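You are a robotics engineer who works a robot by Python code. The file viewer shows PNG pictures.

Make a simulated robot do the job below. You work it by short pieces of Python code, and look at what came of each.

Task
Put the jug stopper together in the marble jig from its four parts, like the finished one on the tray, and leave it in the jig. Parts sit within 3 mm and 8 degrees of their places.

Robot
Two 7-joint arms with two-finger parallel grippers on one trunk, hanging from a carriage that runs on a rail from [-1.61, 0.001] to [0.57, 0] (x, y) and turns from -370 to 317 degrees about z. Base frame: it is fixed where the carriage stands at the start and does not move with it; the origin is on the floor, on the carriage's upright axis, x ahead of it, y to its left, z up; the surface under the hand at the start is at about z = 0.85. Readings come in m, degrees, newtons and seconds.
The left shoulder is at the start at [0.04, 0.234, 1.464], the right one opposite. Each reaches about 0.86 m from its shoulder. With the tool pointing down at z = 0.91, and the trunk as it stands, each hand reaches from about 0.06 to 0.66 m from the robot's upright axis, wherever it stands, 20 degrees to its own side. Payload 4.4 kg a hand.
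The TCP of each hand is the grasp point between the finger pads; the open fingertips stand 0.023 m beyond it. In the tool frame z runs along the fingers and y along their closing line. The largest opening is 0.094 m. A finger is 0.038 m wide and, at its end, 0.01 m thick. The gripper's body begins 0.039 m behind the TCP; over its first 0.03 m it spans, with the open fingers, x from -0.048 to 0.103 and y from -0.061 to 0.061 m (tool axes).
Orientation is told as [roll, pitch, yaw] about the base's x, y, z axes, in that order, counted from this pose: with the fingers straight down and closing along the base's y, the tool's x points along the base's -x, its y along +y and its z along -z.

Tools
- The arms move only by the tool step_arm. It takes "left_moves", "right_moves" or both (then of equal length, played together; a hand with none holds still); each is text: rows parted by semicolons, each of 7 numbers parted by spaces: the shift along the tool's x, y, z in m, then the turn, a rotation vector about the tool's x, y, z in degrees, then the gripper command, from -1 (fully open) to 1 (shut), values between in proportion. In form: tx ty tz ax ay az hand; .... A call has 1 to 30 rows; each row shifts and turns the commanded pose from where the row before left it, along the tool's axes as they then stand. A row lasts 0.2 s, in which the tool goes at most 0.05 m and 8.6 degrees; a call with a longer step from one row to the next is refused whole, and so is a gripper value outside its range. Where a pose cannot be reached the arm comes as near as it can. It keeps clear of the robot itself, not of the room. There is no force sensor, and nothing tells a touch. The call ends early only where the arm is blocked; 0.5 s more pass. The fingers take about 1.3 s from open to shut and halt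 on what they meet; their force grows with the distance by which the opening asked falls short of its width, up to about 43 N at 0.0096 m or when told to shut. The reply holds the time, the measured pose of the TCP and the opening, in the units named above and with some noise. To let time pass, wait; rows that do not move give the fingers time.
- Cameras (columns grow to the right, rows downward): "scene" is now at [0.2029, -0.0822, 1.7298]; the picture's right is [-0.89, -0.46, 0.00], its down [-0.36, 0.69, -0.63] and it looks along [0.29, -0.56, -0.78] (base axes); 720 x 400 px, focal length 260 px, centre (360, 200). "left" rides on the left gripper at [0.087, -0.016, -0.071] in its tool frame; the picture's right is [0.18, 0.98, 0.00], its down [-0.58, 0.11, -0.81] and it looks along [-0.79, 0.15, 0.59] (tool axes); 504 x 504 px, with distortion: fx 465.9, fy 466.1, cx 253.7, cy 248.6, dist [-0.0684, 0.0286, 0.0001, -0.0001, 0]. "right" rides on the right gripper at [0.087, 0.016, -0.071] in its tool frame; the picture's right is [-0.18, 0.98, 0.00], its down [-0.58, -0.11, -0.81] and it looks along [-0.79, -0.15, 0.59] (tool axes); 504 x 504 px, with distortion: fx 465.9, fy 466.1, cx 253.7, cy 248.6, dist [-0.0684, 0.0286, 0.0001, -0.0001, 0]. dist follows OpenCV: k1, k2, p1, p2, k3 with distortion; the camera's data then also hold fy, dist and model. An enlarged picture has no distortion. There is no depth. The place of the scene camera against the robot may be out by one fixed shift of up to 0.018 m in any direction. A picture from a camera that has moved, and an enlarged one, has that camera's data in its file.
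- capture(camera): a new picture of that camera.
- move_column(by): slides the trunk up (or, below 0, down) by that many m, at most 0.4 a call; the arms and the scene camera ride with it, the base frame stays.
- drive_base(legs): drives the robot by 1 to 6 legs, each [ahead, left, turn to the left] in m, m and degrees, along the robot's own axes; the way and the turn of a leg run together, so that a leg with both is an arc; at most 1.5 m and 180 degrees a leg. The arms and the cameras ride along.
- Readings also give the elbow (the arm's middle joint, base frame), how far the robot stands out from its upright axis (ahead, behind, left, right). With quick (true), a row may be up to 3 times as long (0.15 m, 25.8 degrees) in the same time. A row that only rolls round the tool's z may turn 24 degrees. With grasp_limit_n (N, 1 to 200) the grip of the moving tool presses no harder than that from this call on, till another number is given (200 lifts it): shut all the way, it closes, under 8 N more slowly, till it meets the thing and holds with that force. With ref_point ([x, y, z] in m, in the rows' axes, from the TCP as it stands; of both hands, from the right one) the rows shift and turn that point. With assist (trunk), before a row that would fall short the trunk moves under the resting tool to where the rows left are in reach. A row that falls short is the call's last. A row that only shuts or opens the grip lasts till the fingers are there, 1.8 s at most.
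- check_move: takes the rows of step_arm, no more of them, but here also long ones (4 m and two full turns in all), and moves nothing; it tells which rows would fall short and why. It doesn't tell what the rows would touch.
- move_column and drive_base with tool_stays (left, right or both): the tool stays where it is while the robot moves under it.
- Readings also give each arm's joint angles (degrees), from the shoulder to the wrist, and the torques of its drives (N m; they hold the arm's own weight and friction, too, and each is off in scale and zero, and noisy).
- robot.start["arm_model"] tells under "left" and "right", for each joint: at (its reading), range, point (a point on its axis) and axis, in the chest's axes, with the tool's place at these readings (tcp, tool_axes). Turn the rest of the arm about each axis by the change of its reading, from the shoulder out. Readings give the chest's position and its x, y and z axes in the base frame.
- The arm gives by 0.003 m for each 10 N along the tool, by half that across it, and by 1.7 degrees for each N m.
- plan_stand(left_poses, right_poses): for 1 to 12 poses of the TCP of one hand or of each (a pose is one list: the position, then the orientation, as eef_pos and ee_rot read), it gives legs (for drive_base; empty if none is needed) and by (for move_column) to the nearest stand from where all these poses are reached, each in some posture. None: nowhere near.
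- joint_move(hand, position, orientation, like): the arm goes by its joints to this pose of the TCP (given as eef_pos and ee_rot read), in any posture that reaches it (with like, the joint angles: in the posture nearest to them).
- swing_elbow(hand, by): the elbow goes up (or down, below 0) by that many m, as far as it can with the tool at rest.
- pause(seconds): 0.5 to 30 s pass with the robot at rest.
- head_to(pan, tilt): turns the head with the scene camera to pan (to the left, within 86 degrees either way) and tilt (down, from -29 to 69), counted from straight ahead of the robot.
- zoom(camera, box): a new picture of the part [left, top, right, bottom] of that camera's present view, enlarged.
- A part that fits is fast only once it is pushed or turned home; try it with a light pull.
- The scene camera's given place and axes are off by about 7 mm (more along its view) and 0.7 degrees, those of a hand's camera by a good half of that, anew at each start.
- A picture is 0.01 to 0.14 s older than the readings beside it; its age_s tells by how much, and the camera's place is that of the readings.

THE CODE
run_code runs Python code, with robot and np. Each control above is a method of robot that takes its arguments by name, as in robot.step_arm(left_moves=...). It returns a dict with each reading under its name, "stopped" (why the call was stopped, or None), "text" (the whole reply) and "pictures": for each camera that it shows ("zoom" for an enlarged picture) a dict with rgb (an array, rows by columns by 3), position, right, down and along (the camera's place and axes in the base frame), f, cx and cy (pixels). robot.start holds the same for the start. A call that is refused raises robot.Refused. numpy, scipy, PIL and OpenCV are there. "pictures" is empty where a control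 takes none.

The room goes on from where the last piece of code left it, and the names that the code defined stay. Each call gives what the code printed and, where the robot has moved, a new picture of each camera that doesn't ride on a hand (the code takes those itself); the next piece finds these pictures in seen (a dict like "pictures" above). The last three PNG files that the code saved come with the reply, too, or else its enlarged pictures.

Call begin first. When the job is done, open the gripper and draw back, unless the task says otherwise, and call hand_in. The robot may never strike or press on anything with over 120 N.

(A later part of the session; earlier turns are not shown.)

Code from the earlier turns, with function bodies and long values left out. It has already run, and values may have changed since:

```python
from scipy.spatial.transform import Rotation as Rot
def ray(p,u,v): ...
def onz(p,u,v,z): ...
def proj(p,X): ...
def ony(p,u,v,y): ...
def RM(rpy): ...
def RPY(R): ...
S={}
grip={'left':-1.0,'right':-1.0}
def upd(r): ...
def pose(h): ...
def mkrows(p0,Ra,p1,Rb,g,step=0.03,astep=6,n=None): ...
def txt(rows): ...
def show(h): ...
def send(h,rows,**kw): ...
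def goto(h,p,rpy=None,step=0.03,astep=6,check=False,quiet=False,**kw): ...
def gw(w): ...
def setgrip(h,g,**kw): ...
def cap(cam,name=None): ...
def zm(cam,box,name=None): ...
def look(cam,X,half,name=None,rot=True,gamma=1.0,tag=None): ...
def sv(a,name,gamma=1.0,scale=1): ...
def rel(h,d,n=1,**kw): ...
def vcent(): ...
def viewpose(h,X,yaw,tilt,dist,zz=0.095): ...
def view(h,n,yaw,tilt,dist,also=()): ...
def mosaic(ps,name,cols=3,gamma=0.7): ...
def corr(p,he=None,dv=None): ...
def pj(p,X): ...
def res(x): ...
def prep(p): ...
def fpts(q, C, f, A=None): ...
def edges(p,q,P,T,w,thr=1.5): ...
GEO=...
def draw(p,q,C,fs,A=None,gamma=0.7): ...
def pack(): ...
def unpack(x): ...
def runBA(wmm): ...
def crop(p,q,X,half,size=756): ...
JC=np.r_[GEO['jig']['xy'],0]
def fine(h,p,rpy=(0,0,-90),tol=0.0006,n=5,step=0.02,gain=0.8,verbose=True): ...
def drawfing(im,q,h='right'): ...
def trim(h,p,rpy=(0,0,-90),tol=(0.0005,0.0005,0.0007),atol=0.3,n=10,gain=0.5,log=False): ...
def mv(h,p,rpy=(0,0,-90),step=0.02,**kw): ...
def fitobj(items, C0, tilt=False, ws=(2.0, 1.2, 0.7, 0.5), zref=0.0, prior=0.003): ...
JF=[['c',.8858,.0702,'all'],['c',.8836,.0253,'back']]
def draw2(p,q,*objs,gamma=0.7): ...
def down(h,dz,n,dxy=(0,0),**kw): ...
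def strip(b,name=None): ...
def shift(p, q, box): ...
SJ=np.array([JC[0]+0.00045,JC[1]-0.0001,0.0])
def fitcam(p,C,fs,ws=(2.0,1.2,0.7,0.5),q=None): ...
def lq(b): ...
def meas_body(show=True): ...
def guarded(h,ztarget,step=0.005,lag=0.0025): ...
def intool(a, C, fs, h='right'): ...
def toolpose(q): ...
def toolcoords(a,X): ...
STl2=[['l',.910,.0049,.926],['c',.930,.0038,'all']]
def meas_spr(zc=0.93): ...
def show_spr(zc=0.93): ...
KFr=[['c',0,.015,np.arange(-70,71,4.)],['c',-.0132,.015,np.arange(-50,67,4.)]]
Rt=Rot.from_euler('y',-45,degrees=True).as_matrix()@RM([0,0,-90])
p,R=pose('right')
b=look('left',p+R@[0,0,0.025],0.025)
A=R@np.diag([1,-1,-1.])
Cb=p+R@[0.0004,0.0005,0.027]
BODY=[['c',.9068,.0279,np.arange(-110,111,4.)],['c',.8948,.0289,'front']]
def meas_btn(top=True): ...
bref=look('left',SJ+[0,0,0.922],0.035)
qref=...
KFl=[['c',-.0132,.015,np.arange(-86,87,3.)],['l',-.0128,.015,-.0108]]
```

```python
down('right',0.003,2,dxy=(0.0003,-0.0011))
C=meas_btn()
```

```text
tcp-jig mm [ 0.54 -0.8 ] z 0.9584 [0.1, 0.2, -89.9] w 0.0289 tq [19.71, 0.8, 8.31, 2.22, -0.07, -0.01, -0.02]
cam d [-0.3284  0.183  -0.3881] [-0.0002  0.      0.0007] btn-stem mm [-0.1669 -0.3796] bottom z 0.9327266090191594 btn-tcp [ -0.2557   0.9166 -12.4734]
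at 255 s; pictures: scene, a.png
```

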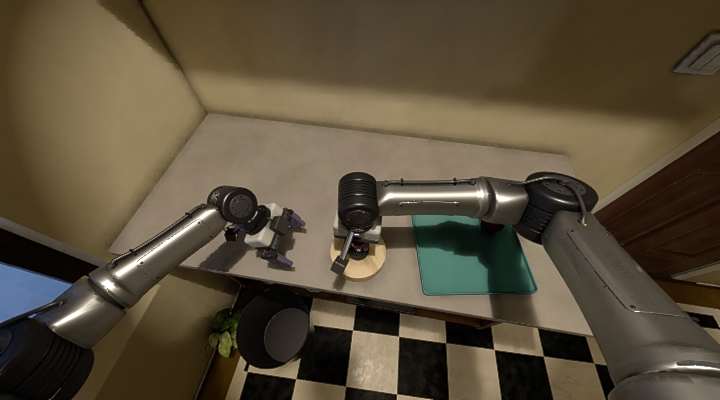

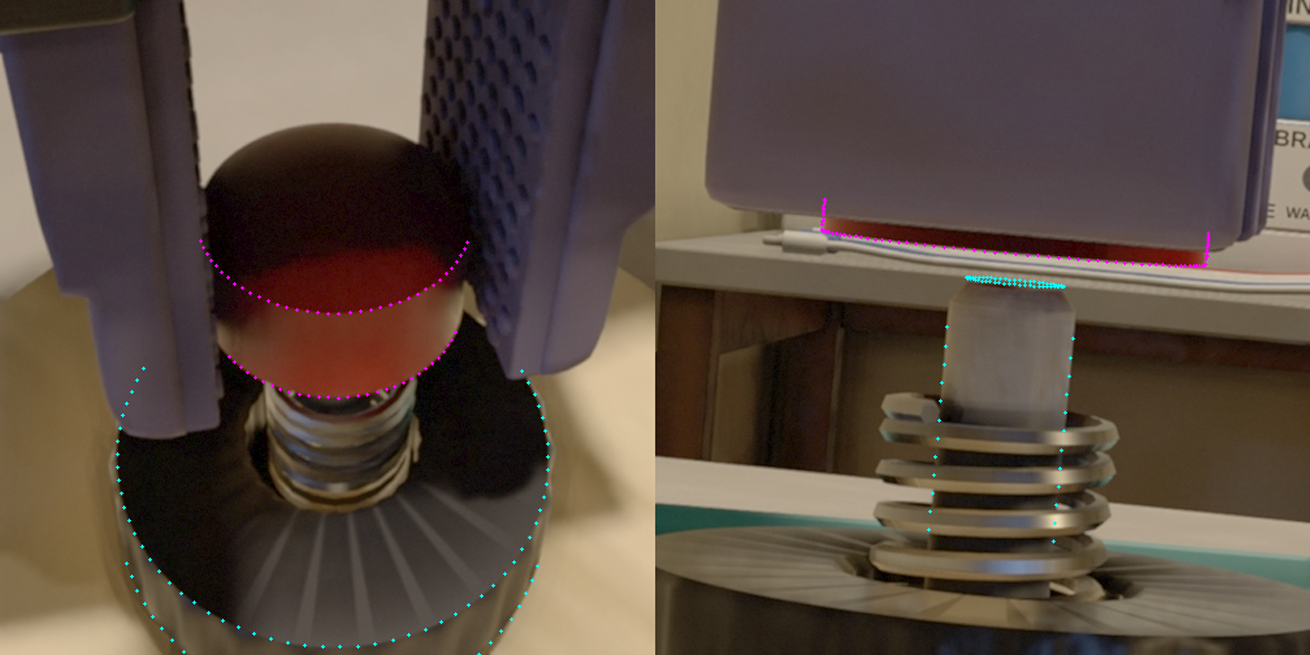

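```python
def btn_side():
    b=look('left',SJ+[0,0,0.922],0.025); qb=lq(b)
    H=pose('right')[0]+[0,0.0005,-0.013]
    C,A=fitobj([(b,qb,KFl)],H,ws=(2,1.2,0.8,0.5),prior=0.002)
    print('   side: y %.2f mm, bottom z %.4f'%((C-SJ)[1]*1000,C[2]-.0132))
    return draw2(b,qb,(C,KFl),gamma=.6)
ims=[]
for i in range(6):
    down('right',0.002,2); ims.append(btn_side())
    if S['right_joint torques'][0]<16: break
mosaic(ims,'a.png',3,1)
```

```text
tcp-jig mm [ 1.04 -1.8 ] z 0.9588 [0.1, 0.2, -89.9] w 0.0289 tq [19.88, 0.92, 8.2, 2.07, -0.11, -0.02, -0.03]
   side: y -0.62 mm, bottom z 0.9316
tcp-jig mm [ 0.04 -0.9 ] z 0.9551 [0.1, 0.2, -89.9] w 0.0289 tq [19.93, 1.03, 8.01, 2.17, -0.11, 0.0, 0.07]
   side: y -1.06 mm, bottom z 0.9290
tcp-jig mm [ 2.04 -1.1 ] z 0.954 [0.1, 0.2, -89.9] w 0.0289 tq [19.84, 1.24, 8.17, 2.18, -0.15, 0.02, -0.03]
   side: y 1.85 mm, bottom z 0.9294
tcp-jig mm [ 1.14 -1.4 ] z 0.9529 [0.1, 0.2, -89.9] w 0.0289 tq [19.79, 0.92, 7.97, 2.09, -0.17, -0.02, -0.11]
   side: y 2.26 mm, bottom z 0.9286
tcp-jig mm [ 0.64 -0.8 ] z 0.9501 [0.1, 0.2, -89.9] w 0.0289 tq [19.75, 0.89, 7.99, 2.01, -0.14, -0.04, -0.06]
   side: y 2.56 mm, bottom z 0.9276
tcp-jig mm [ 0.74 -2.  ] z 0.9476 [0.1, 0.2, -89.9] w 0.0289 tq [19.8, 0.98, 8.04, 2.26, -0.1, -0.03, -0.05]
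   side: y 5.51 mm, bottom z 0.9270
at 259 s; pictures: scene, a.png
```

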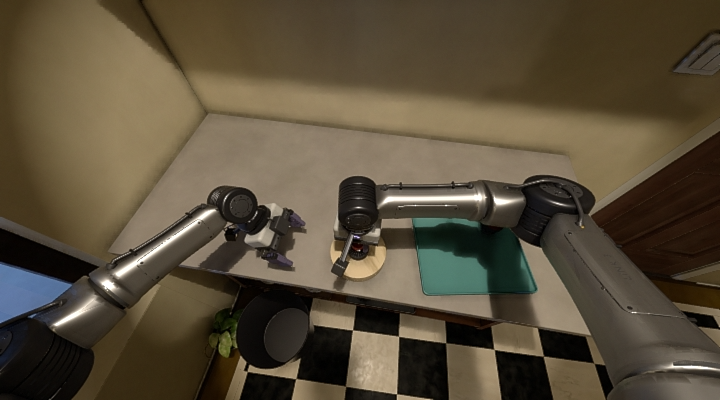

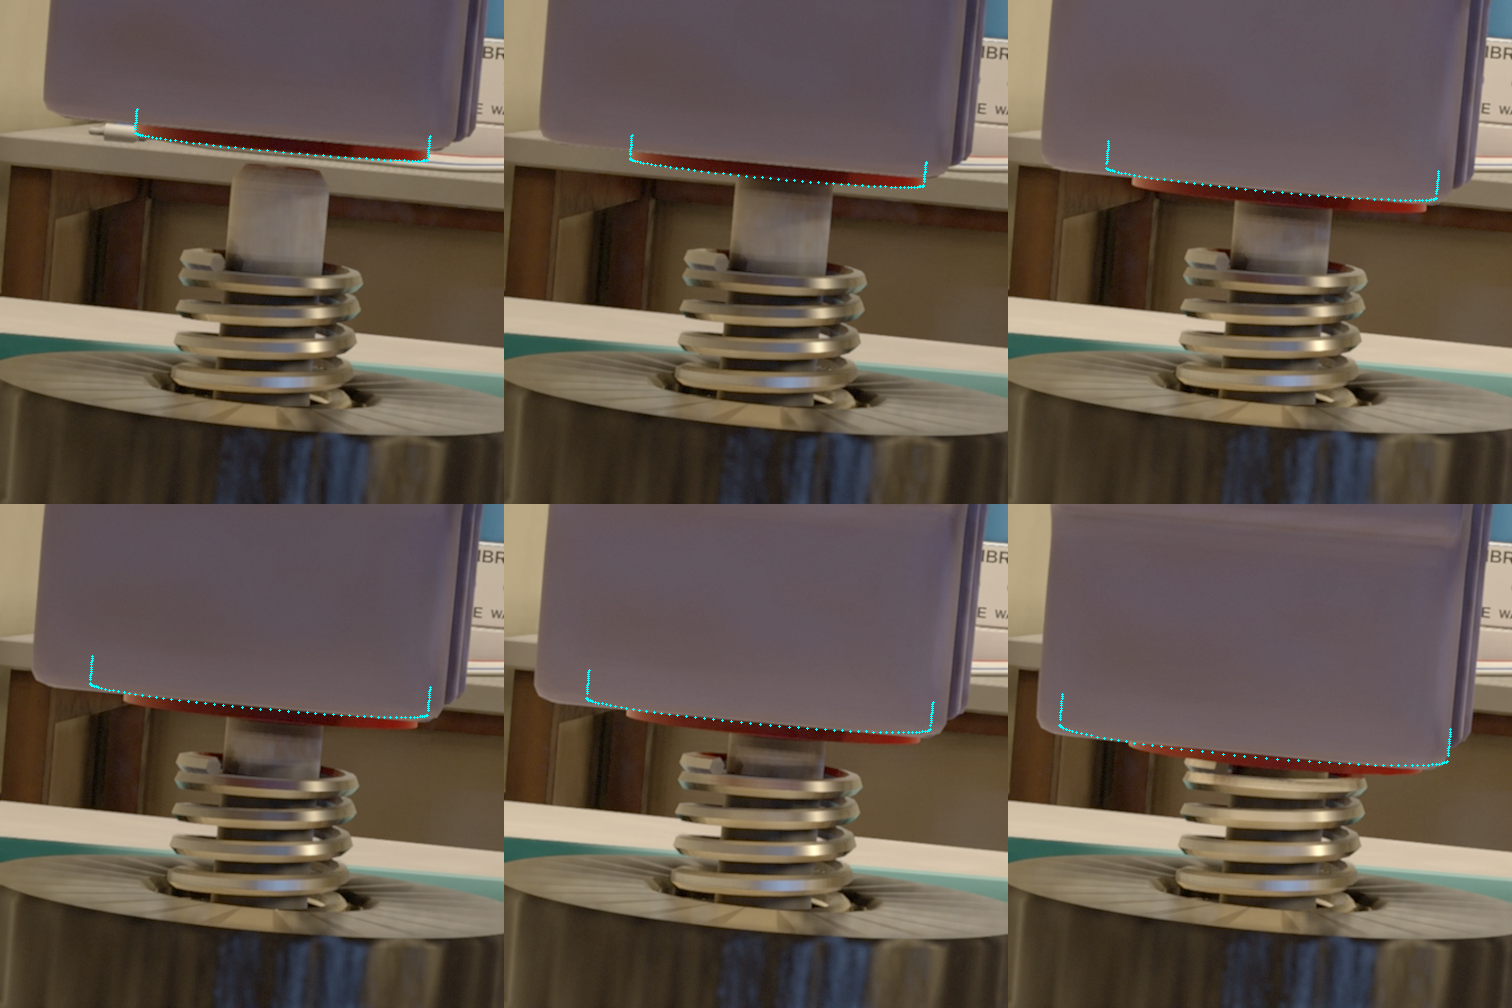

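```python
f=cap('left'); u,v=proj(f,SJ+[0,0,0.918])[0]; LB=[u-42,v-42,u+42,v+42]
def side():
    p=zm('left',LB); p=dict(p); p['rgb']=np.ascontiguousarray(p['rgb'][::-1,::-1]); return p
s0=side(); ims=[s0]; sv(s0['rgb'],'b.png',0.6)
sc=0.28/s0['f']*1000
for i in range(8):
    down('right',0.001,1); s=side(); ims.append(s)
    print('   finger',shift(s0,s,(20,120,480,215))[0]*sc,'body',shift(s0,s,(30,340,480,440))[0]*sc)
    if S['right_joint torques'][0]<13: break
mosaic(ims[:9],'a.png',3,0.6)
```

```text
tcp-jig mm [ 0.84 -2.  ] z 0.9477 [0.1, 0.2, -89.9] w 0.0289 tq [20.48, 1.14, 8.44, 2.52, -0.06, -0.11, -0.02]
   finger [ 0.0015 -0.0268] body [-0.0158  0.0159]
tcp-jig mm [ 0.84 -2.1 ] z 0.9475 [0.2, 0.2, -89.9] w 0.0289 tq [19.48, 0.99, 7.54, 1.94, -0.04, -0.14, -0.05]
   finger [-0.0717  0.1203] body [-0.0937  0.1337]
tcp-jig mm [ 0.54 -3.6 ] z 0.949 [0.1, 0.3, -89.9] w 0.0289 tq [19.04, 1.73, 6.84, 1.34, -0.37, -0.04, -0.06]
   finger [-0.7716  0.0991] body [-0.6603  0.126 ]
tcp-jig mm [ 0.64 -3.6 ] z 0.9489 [0.1, 0.3, -89.9] w 0.0289 tq [17.0, 1.21, 6.4, 0.85, -0.54, 0.14, 0.03]
   finger [-0.8472  0.0678] body [-0.6875  0.0591]
tcp-jig mm [ 0.64 -3.3 ] z 0.9489 [0.1, 0.2, -89.9] w 0.0289 tq [17.04, 1.37, 5.98, 1.82, -0.26, 0.08, 0.02]
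   finger [-0.3671  0.2123] body [-0.2874  0.1933]
tcp-jig mm [ 0.54 -3.3 ] z 0.9488 [0.1, 0.2, -89.9] w 0.0289 tq [14.92, 1.3, 4.98, 0.33, -0.34, 0.25, -0.1]
   finger [-0.1174  0.5294] body [0.0169 0.4637]
tcp-jig mm [ 0.74 -3.4 ] z 0.9487 [0.1, 0.2, -89.9] w 0.0289 tq [14.11, 1.47, 4.16, 0.27, -0.47, 0.31, -0.1]
   finger [-0.0949  0.4945] body [0.0124 0.4136]
tcp-jig mm [ 0.84 -3.6 ] z 0.9486 [0.1, 0.2, -89.9] w 0.0289 tq [14.97, 0.95, 4.42, 0.16, -0.33, 0.25, -0.09]
   finger [-0.1814  0.5896] body [-0.0108  0.4958]
at 262 s; pictures: scene, b.png, a.png
```

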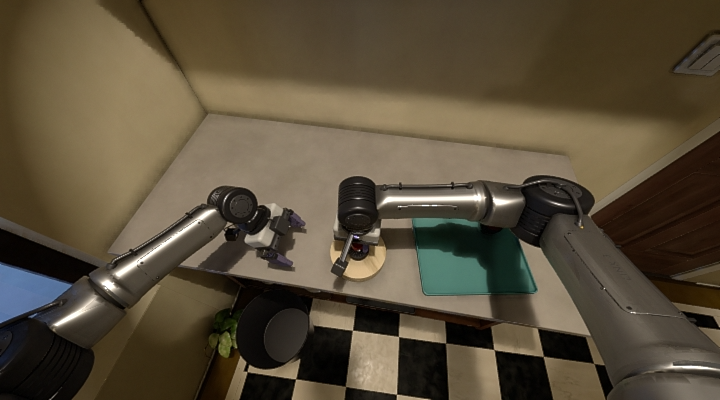

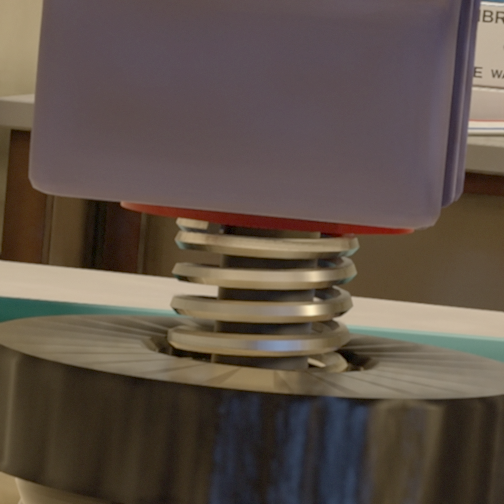

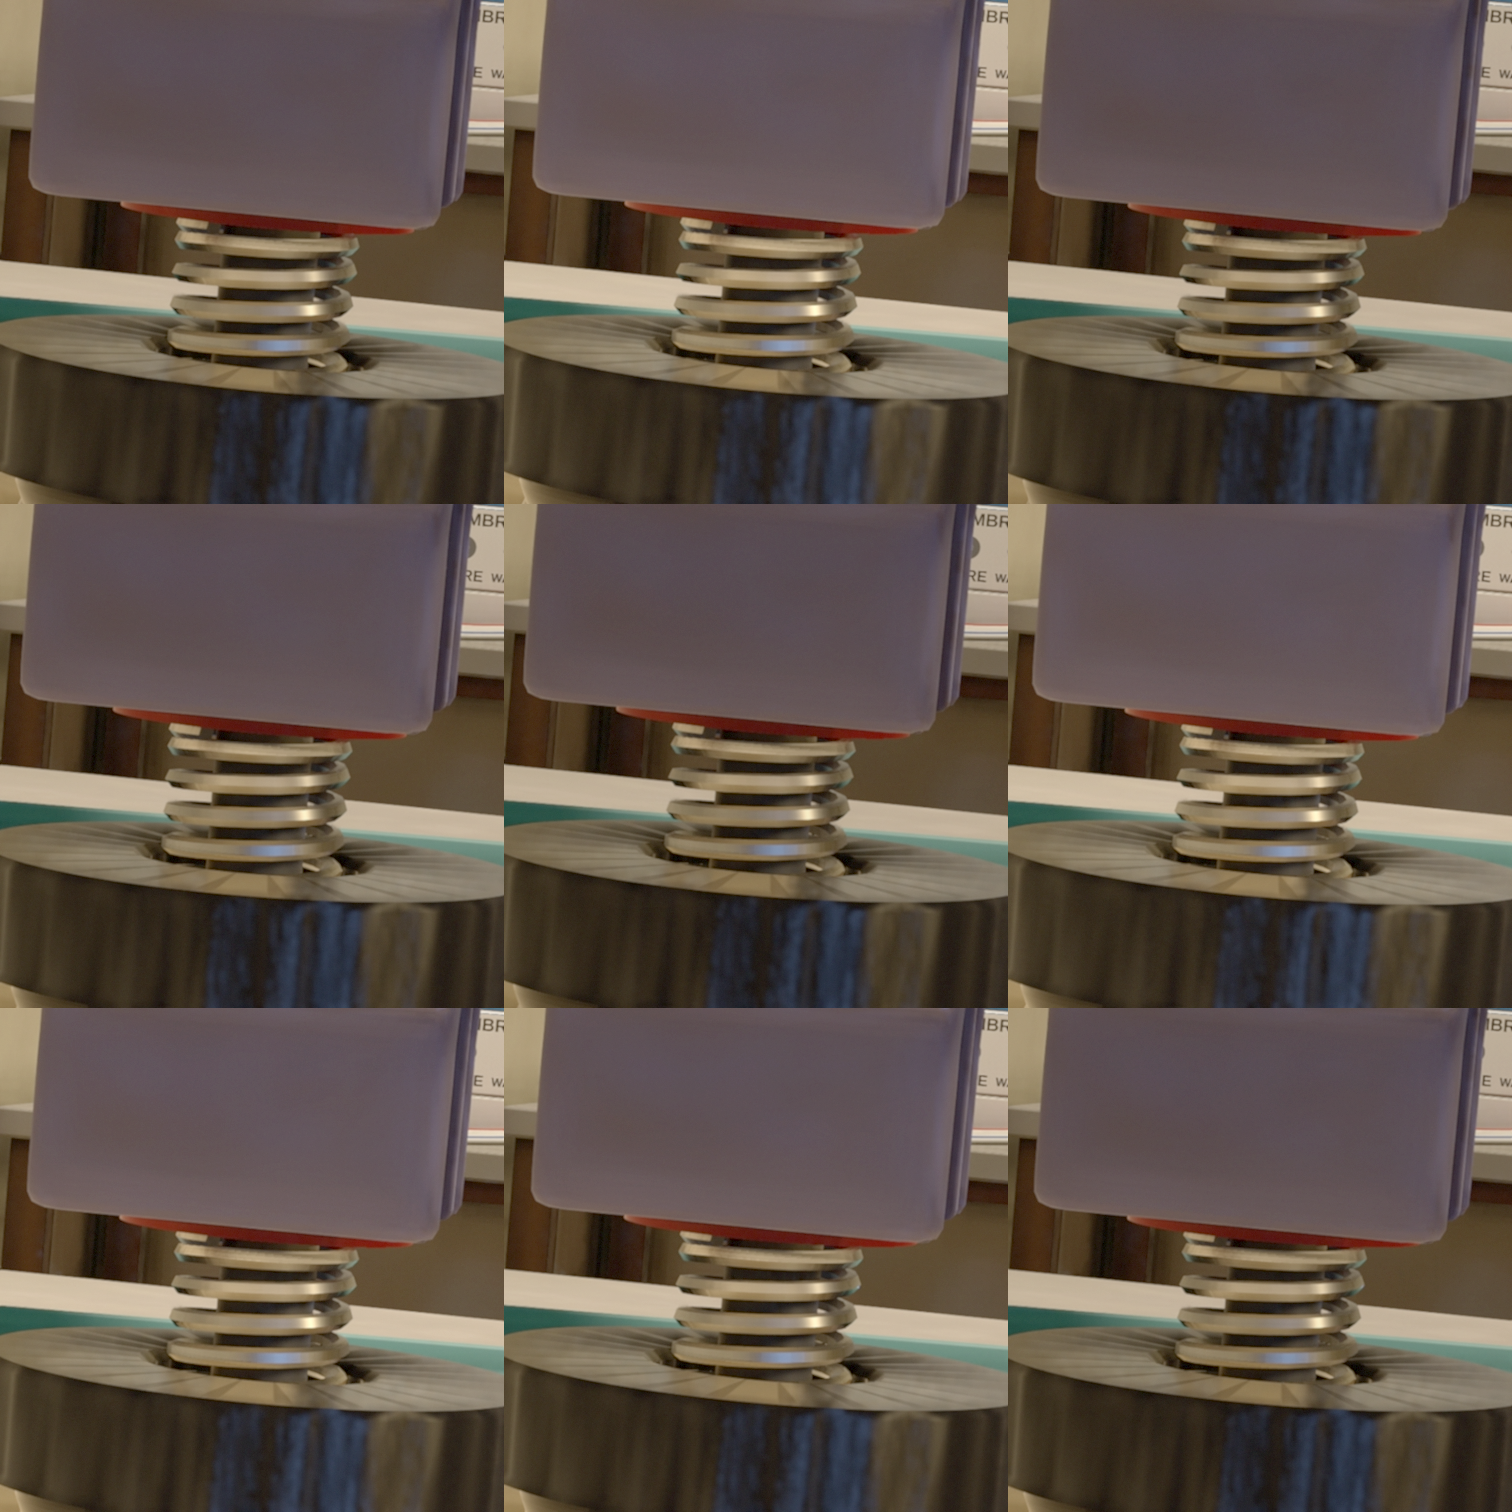

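```python
ims=[]
down('right',-0.007,4,dxy=(0,0.0008)); s1=side(); ims.append(s1)
print('   finger',shift(s0,s1,(20,120,480,215))[0]*sc,'body',shift(s0,s1,(30,340,480,440))[0]*sc)
for i in range(2):
    down('right',-0.002,2); s=side(); ims.append(s)
    print('   finger',shift(s0,s,(20,120,480,215))[0]*sc,'body',shift(s0,s,(30,340,480,440))[0]*sc)
mosaic(ims,'a.png',3,0.6)
```

```text
tcp-jig mm [ 0.94 -1.4 ] z 0.9484 [0.1, 0.1, -89.9] w 0.0289 tq [19.22, 1.34, 7.8, 2.68, 0.05, 0.01, 0.01]
   finger [0.592  0.1151] body [0.1758 0.203 ]
tcp-jig mm [-0.16 -0.7 ] z 0.948 [0.1, 0.1, -89.9] w 0.0289 tq [20.78, 1.33, 8.49, 2.52, 0.1, -0.11, -0.09]
   finger [ 0.7187 -0.4922] body [ 0.2968 -0.4894]
tcp-jig mm [ 1.04 -1.2 ] z 0.9518 [0.2, 0.1, -89.9] w 0.0289 tq [20.06, 1.79, 8.41, 2.3, 0.11, -0.12, -0.05]
   finger [ 1.0267 -2.6955] body [ 0.58   -2.6203]
at 264 s; pictures: scene, a.png
```

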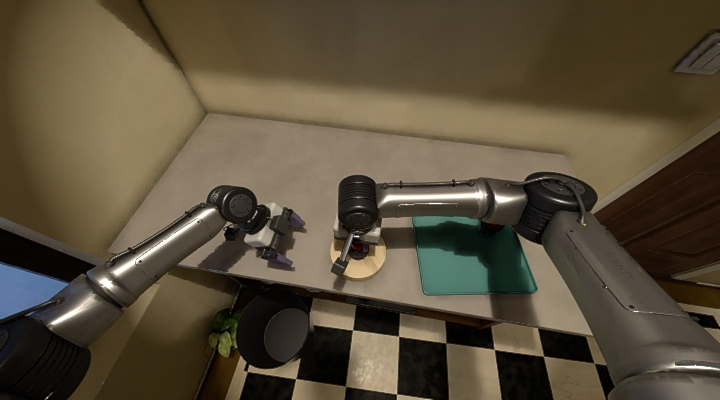

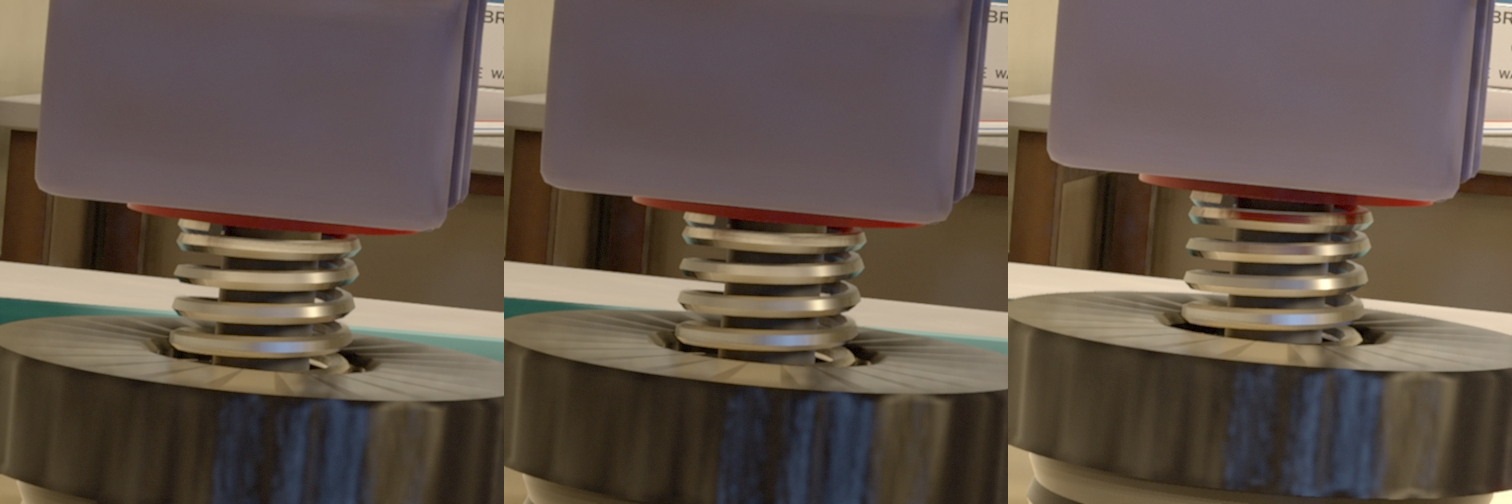

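```python
ims=[]
for d in (0.002,0.0012,0.001,0.001):
    down('right',d,1); s=side(); ims.append(s)
    sb=shift(s0,s,(30,340,480,440))[0]*sc
    print('   finger',shift(s0,s,(20,120,480,215))[0]*sc,'body',sb)
    if S['right_joint torques'][0]<19.0 and sb[1]>-0.2: break
down('right',-0.0008,1)
setgrip('right',gw(0.065)); s=side(); ims.append(s); print('body',shift(s0,s,(30,340,480,440))[0]*sc)
down('right',-0.06,5); s=side(); ims.append(s); print('body',shift(s0,s,(30,340,480,440))[0]*sc)
mosaic(ims[-3:],'a.png',3,0.6)
```

```text
tcp-jig mm [ 0.54 -0.5 ] z 0.9488 [0.1, 0.2, -89.9] w 0.0289 tq [20.23, 0.68, 8.21, 2.09, -0.07, -0.1, -0.01]
   finger [ 0.7584 -0.8093] body [ 0.331  -0.7917]
tcp-jig mm [ 0.24 -0.7 ] z 0.9475 [0.1, 0.2, -89.9] w 0.0289 tq [20.52, 1.29, 8.13, 2.47, 0.01, -0.08, -0.01]
   finger [0.6152 0.0354] body [0.244  0.0682]
tcp-jig mm [ 0.24 -0.7 ] z 0.9474 [0.1, 0.1, -89.9] w 0.0289 tq [18.84, 1.11, 7.32, 1.93, -0.12, 0.12, -0.07]
   finger [0.6382 0.066 ] body [0.2137 0.1117]
tcp-jig mm [ 0.24 -0.8 ] z 0.9474 [0.1, 0.2, -89.9] w 0.0289 tq [20.36, 2.03, 8.17, 2.62, 0.08, -0.22, -0.05]
right pos [ 0.6987 -0.4698  0.9475] rot [0.2, 0.2, -89.9] w 0.0649 q [65.0, 33.1, -82.6, 105.2, 68.3, -89.1, 100.3] elb [0.3749, -0.503, 1.1276]
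body [0.3497 0.0794]
tcp-jig mm [ 0.04 -1.7 ] z 1.0066 [0.2, 0.2, -89.9] w 0.0649 tq [20.64, 1.77, 8.57, 2.03, 0.04, -0.17, 0.02]
body [0.4454 0.1374]
at 268 s; pictures: scene, a.png
```

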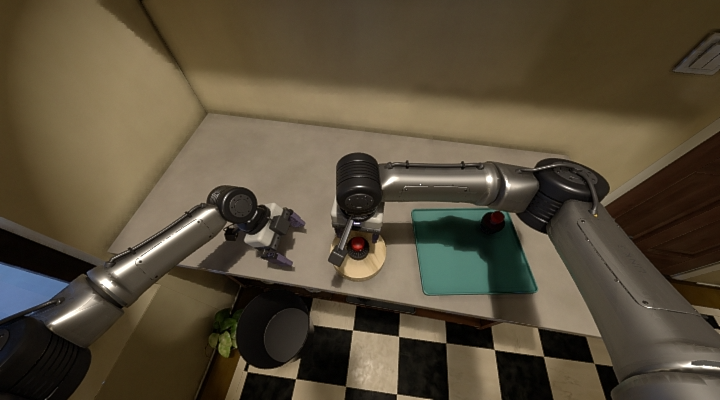

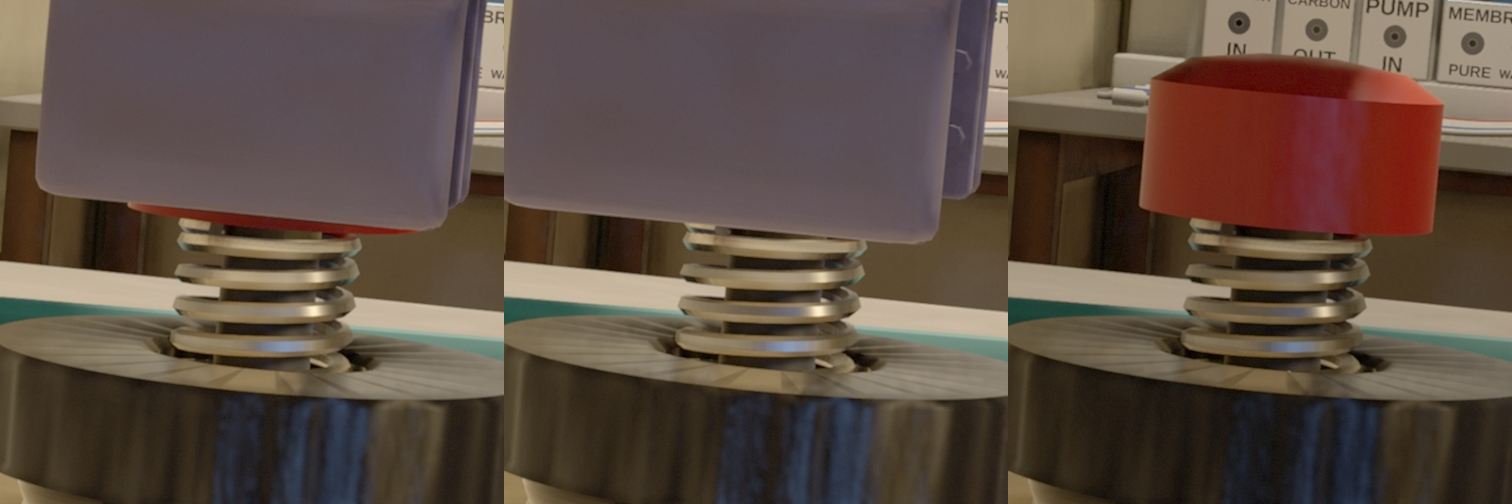

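```python
a=look('right',JC+[0,0,0.915],0.05); b=look('left',JC+[0,0,0.915],0.04); bw=look('left',JC+[0,0,0.90],0.078)
qb=lq(b); qa=fitcam(a,JC,[['c',.8858,.0702,'all']],ws=(2,1.2,.7)); print(qa['d'])
BF=[['c',0,.0279,np.arange(-120,121,4.)],['c',-.012,.0289,'front'],['l',-.011,.0289,-.002]]
KF2=[['c',0,.015,np.arange(-110,111,4.)],['c',-.0132,.015,'front'],['l',-.012,.015,-.001]]
Cb,Ab=fitobj([(a,qa,BF),(b,qb,BF)],JC+[0,0,.9068],tilt=True,ws=(1.5,1,.6))
Ck,Ak=fitobj([(a,qa,KF2),(b,qb,KF2)],JC+[0,0,.9342],tilt=True,ws=(1.5,1,.6))
print('body',(Cb-JC)*1000,'tilt',np.degrees(np.arccos(Ab[2,2]))); print('button',(Ck-JC)*1000,'tilt',np.degrees(np.arccos(Ak[2,2])))
print('button rim over body top: mine %.1f mm, model %.1f mm'%((Ck[2]-Cb[2])*1000,(GEO['fin']['f'][0][1]-GEO['fin']['f'][2][1])*1000))
mosaic([draw2(a,qa,(Cb,BF,Ab),(Ck,KF2,Ak),gamma=.6),draw2(b,qb,(Cb,BF,Ab),(Ck,KF2,Ak),gamma=.6),draw2(bw,lq(bw),(JC,JF[:1]),gamma=.6)],'a.png',3,1)
grip['right']=-1.0
goto('right',JC+[0,0,1.08],[0,0,-90],quiet=True)
goto('left',[0.90,-0.42,1.02],[0,-20,180],quiet=True)
goto('left',[0.97,-0.33,1.12],[0,0,-150])
goto('right',[0.42,-0.42,1.14],[0,0,-90])
upd(robot.pause(seconds=2))
z=zm('scene',[315,175,555,308],'z.png')
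```

```text
[ 0.0003  0.0011 -0.0004]
body [  0.8035   0.8207 906.742 ] tilt 0.2280216684771302
button [  0.5728   0.3911 933.8067] tilt 0.15584633161983616
button rim over body top: mine 27.1 mm, model 27.2 mm
left pos [ 0.97   -0.3301  1.119 ] rot [0.0, 0.3, -150.0] w 0.0941 q [93.3, 44.7, -91.5, 111.2, 92.4, -90.2, -23.1] elb [1.1416, -0.0482, 1.2801]
right pos [ 0.4289 -0.4243  1.1377] rot [0.1, 0.4, -90.1] w 0.0938 q [72.6, 80.9, -63.4, 143.8, 96.5, -97.7, 92.5] elb [0.1059, -0.4041, 1.2544]
at 276 s; pictures: scene, a.png, z.png
```

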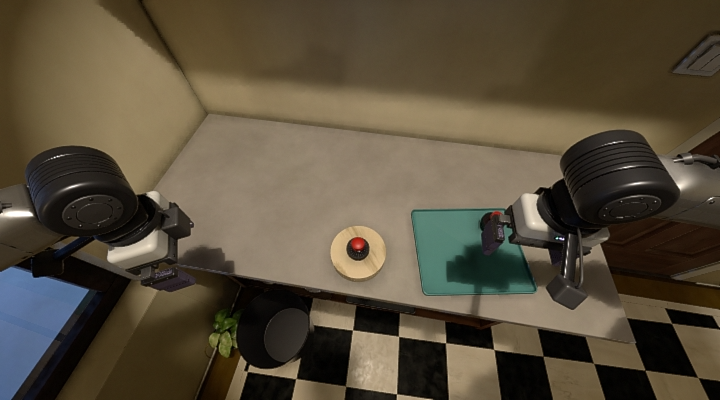

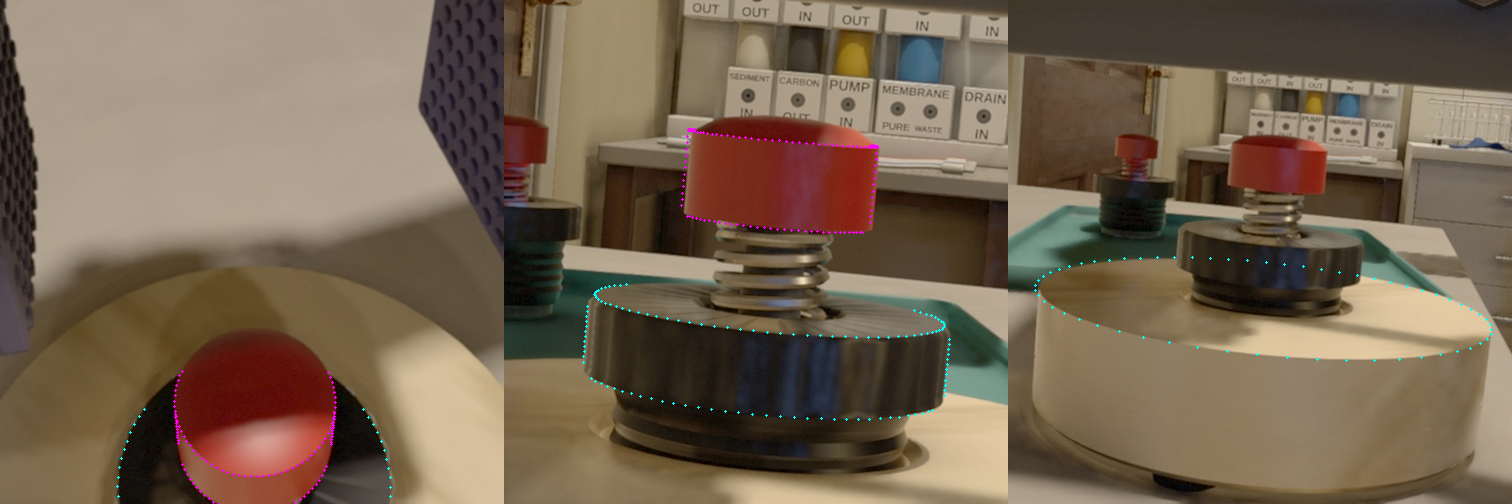

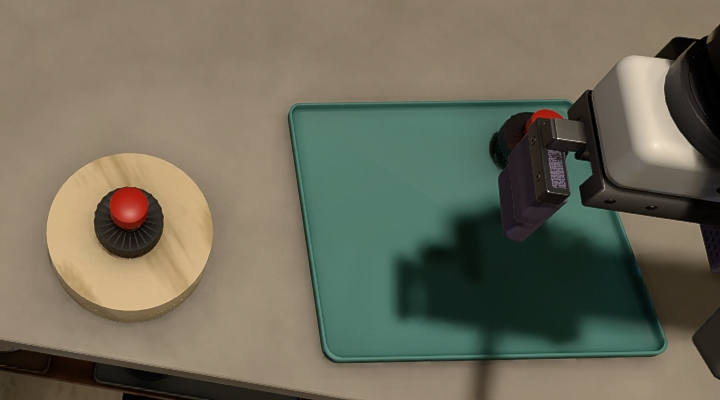

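Request:
hand_in()

```text
Handed in.
```

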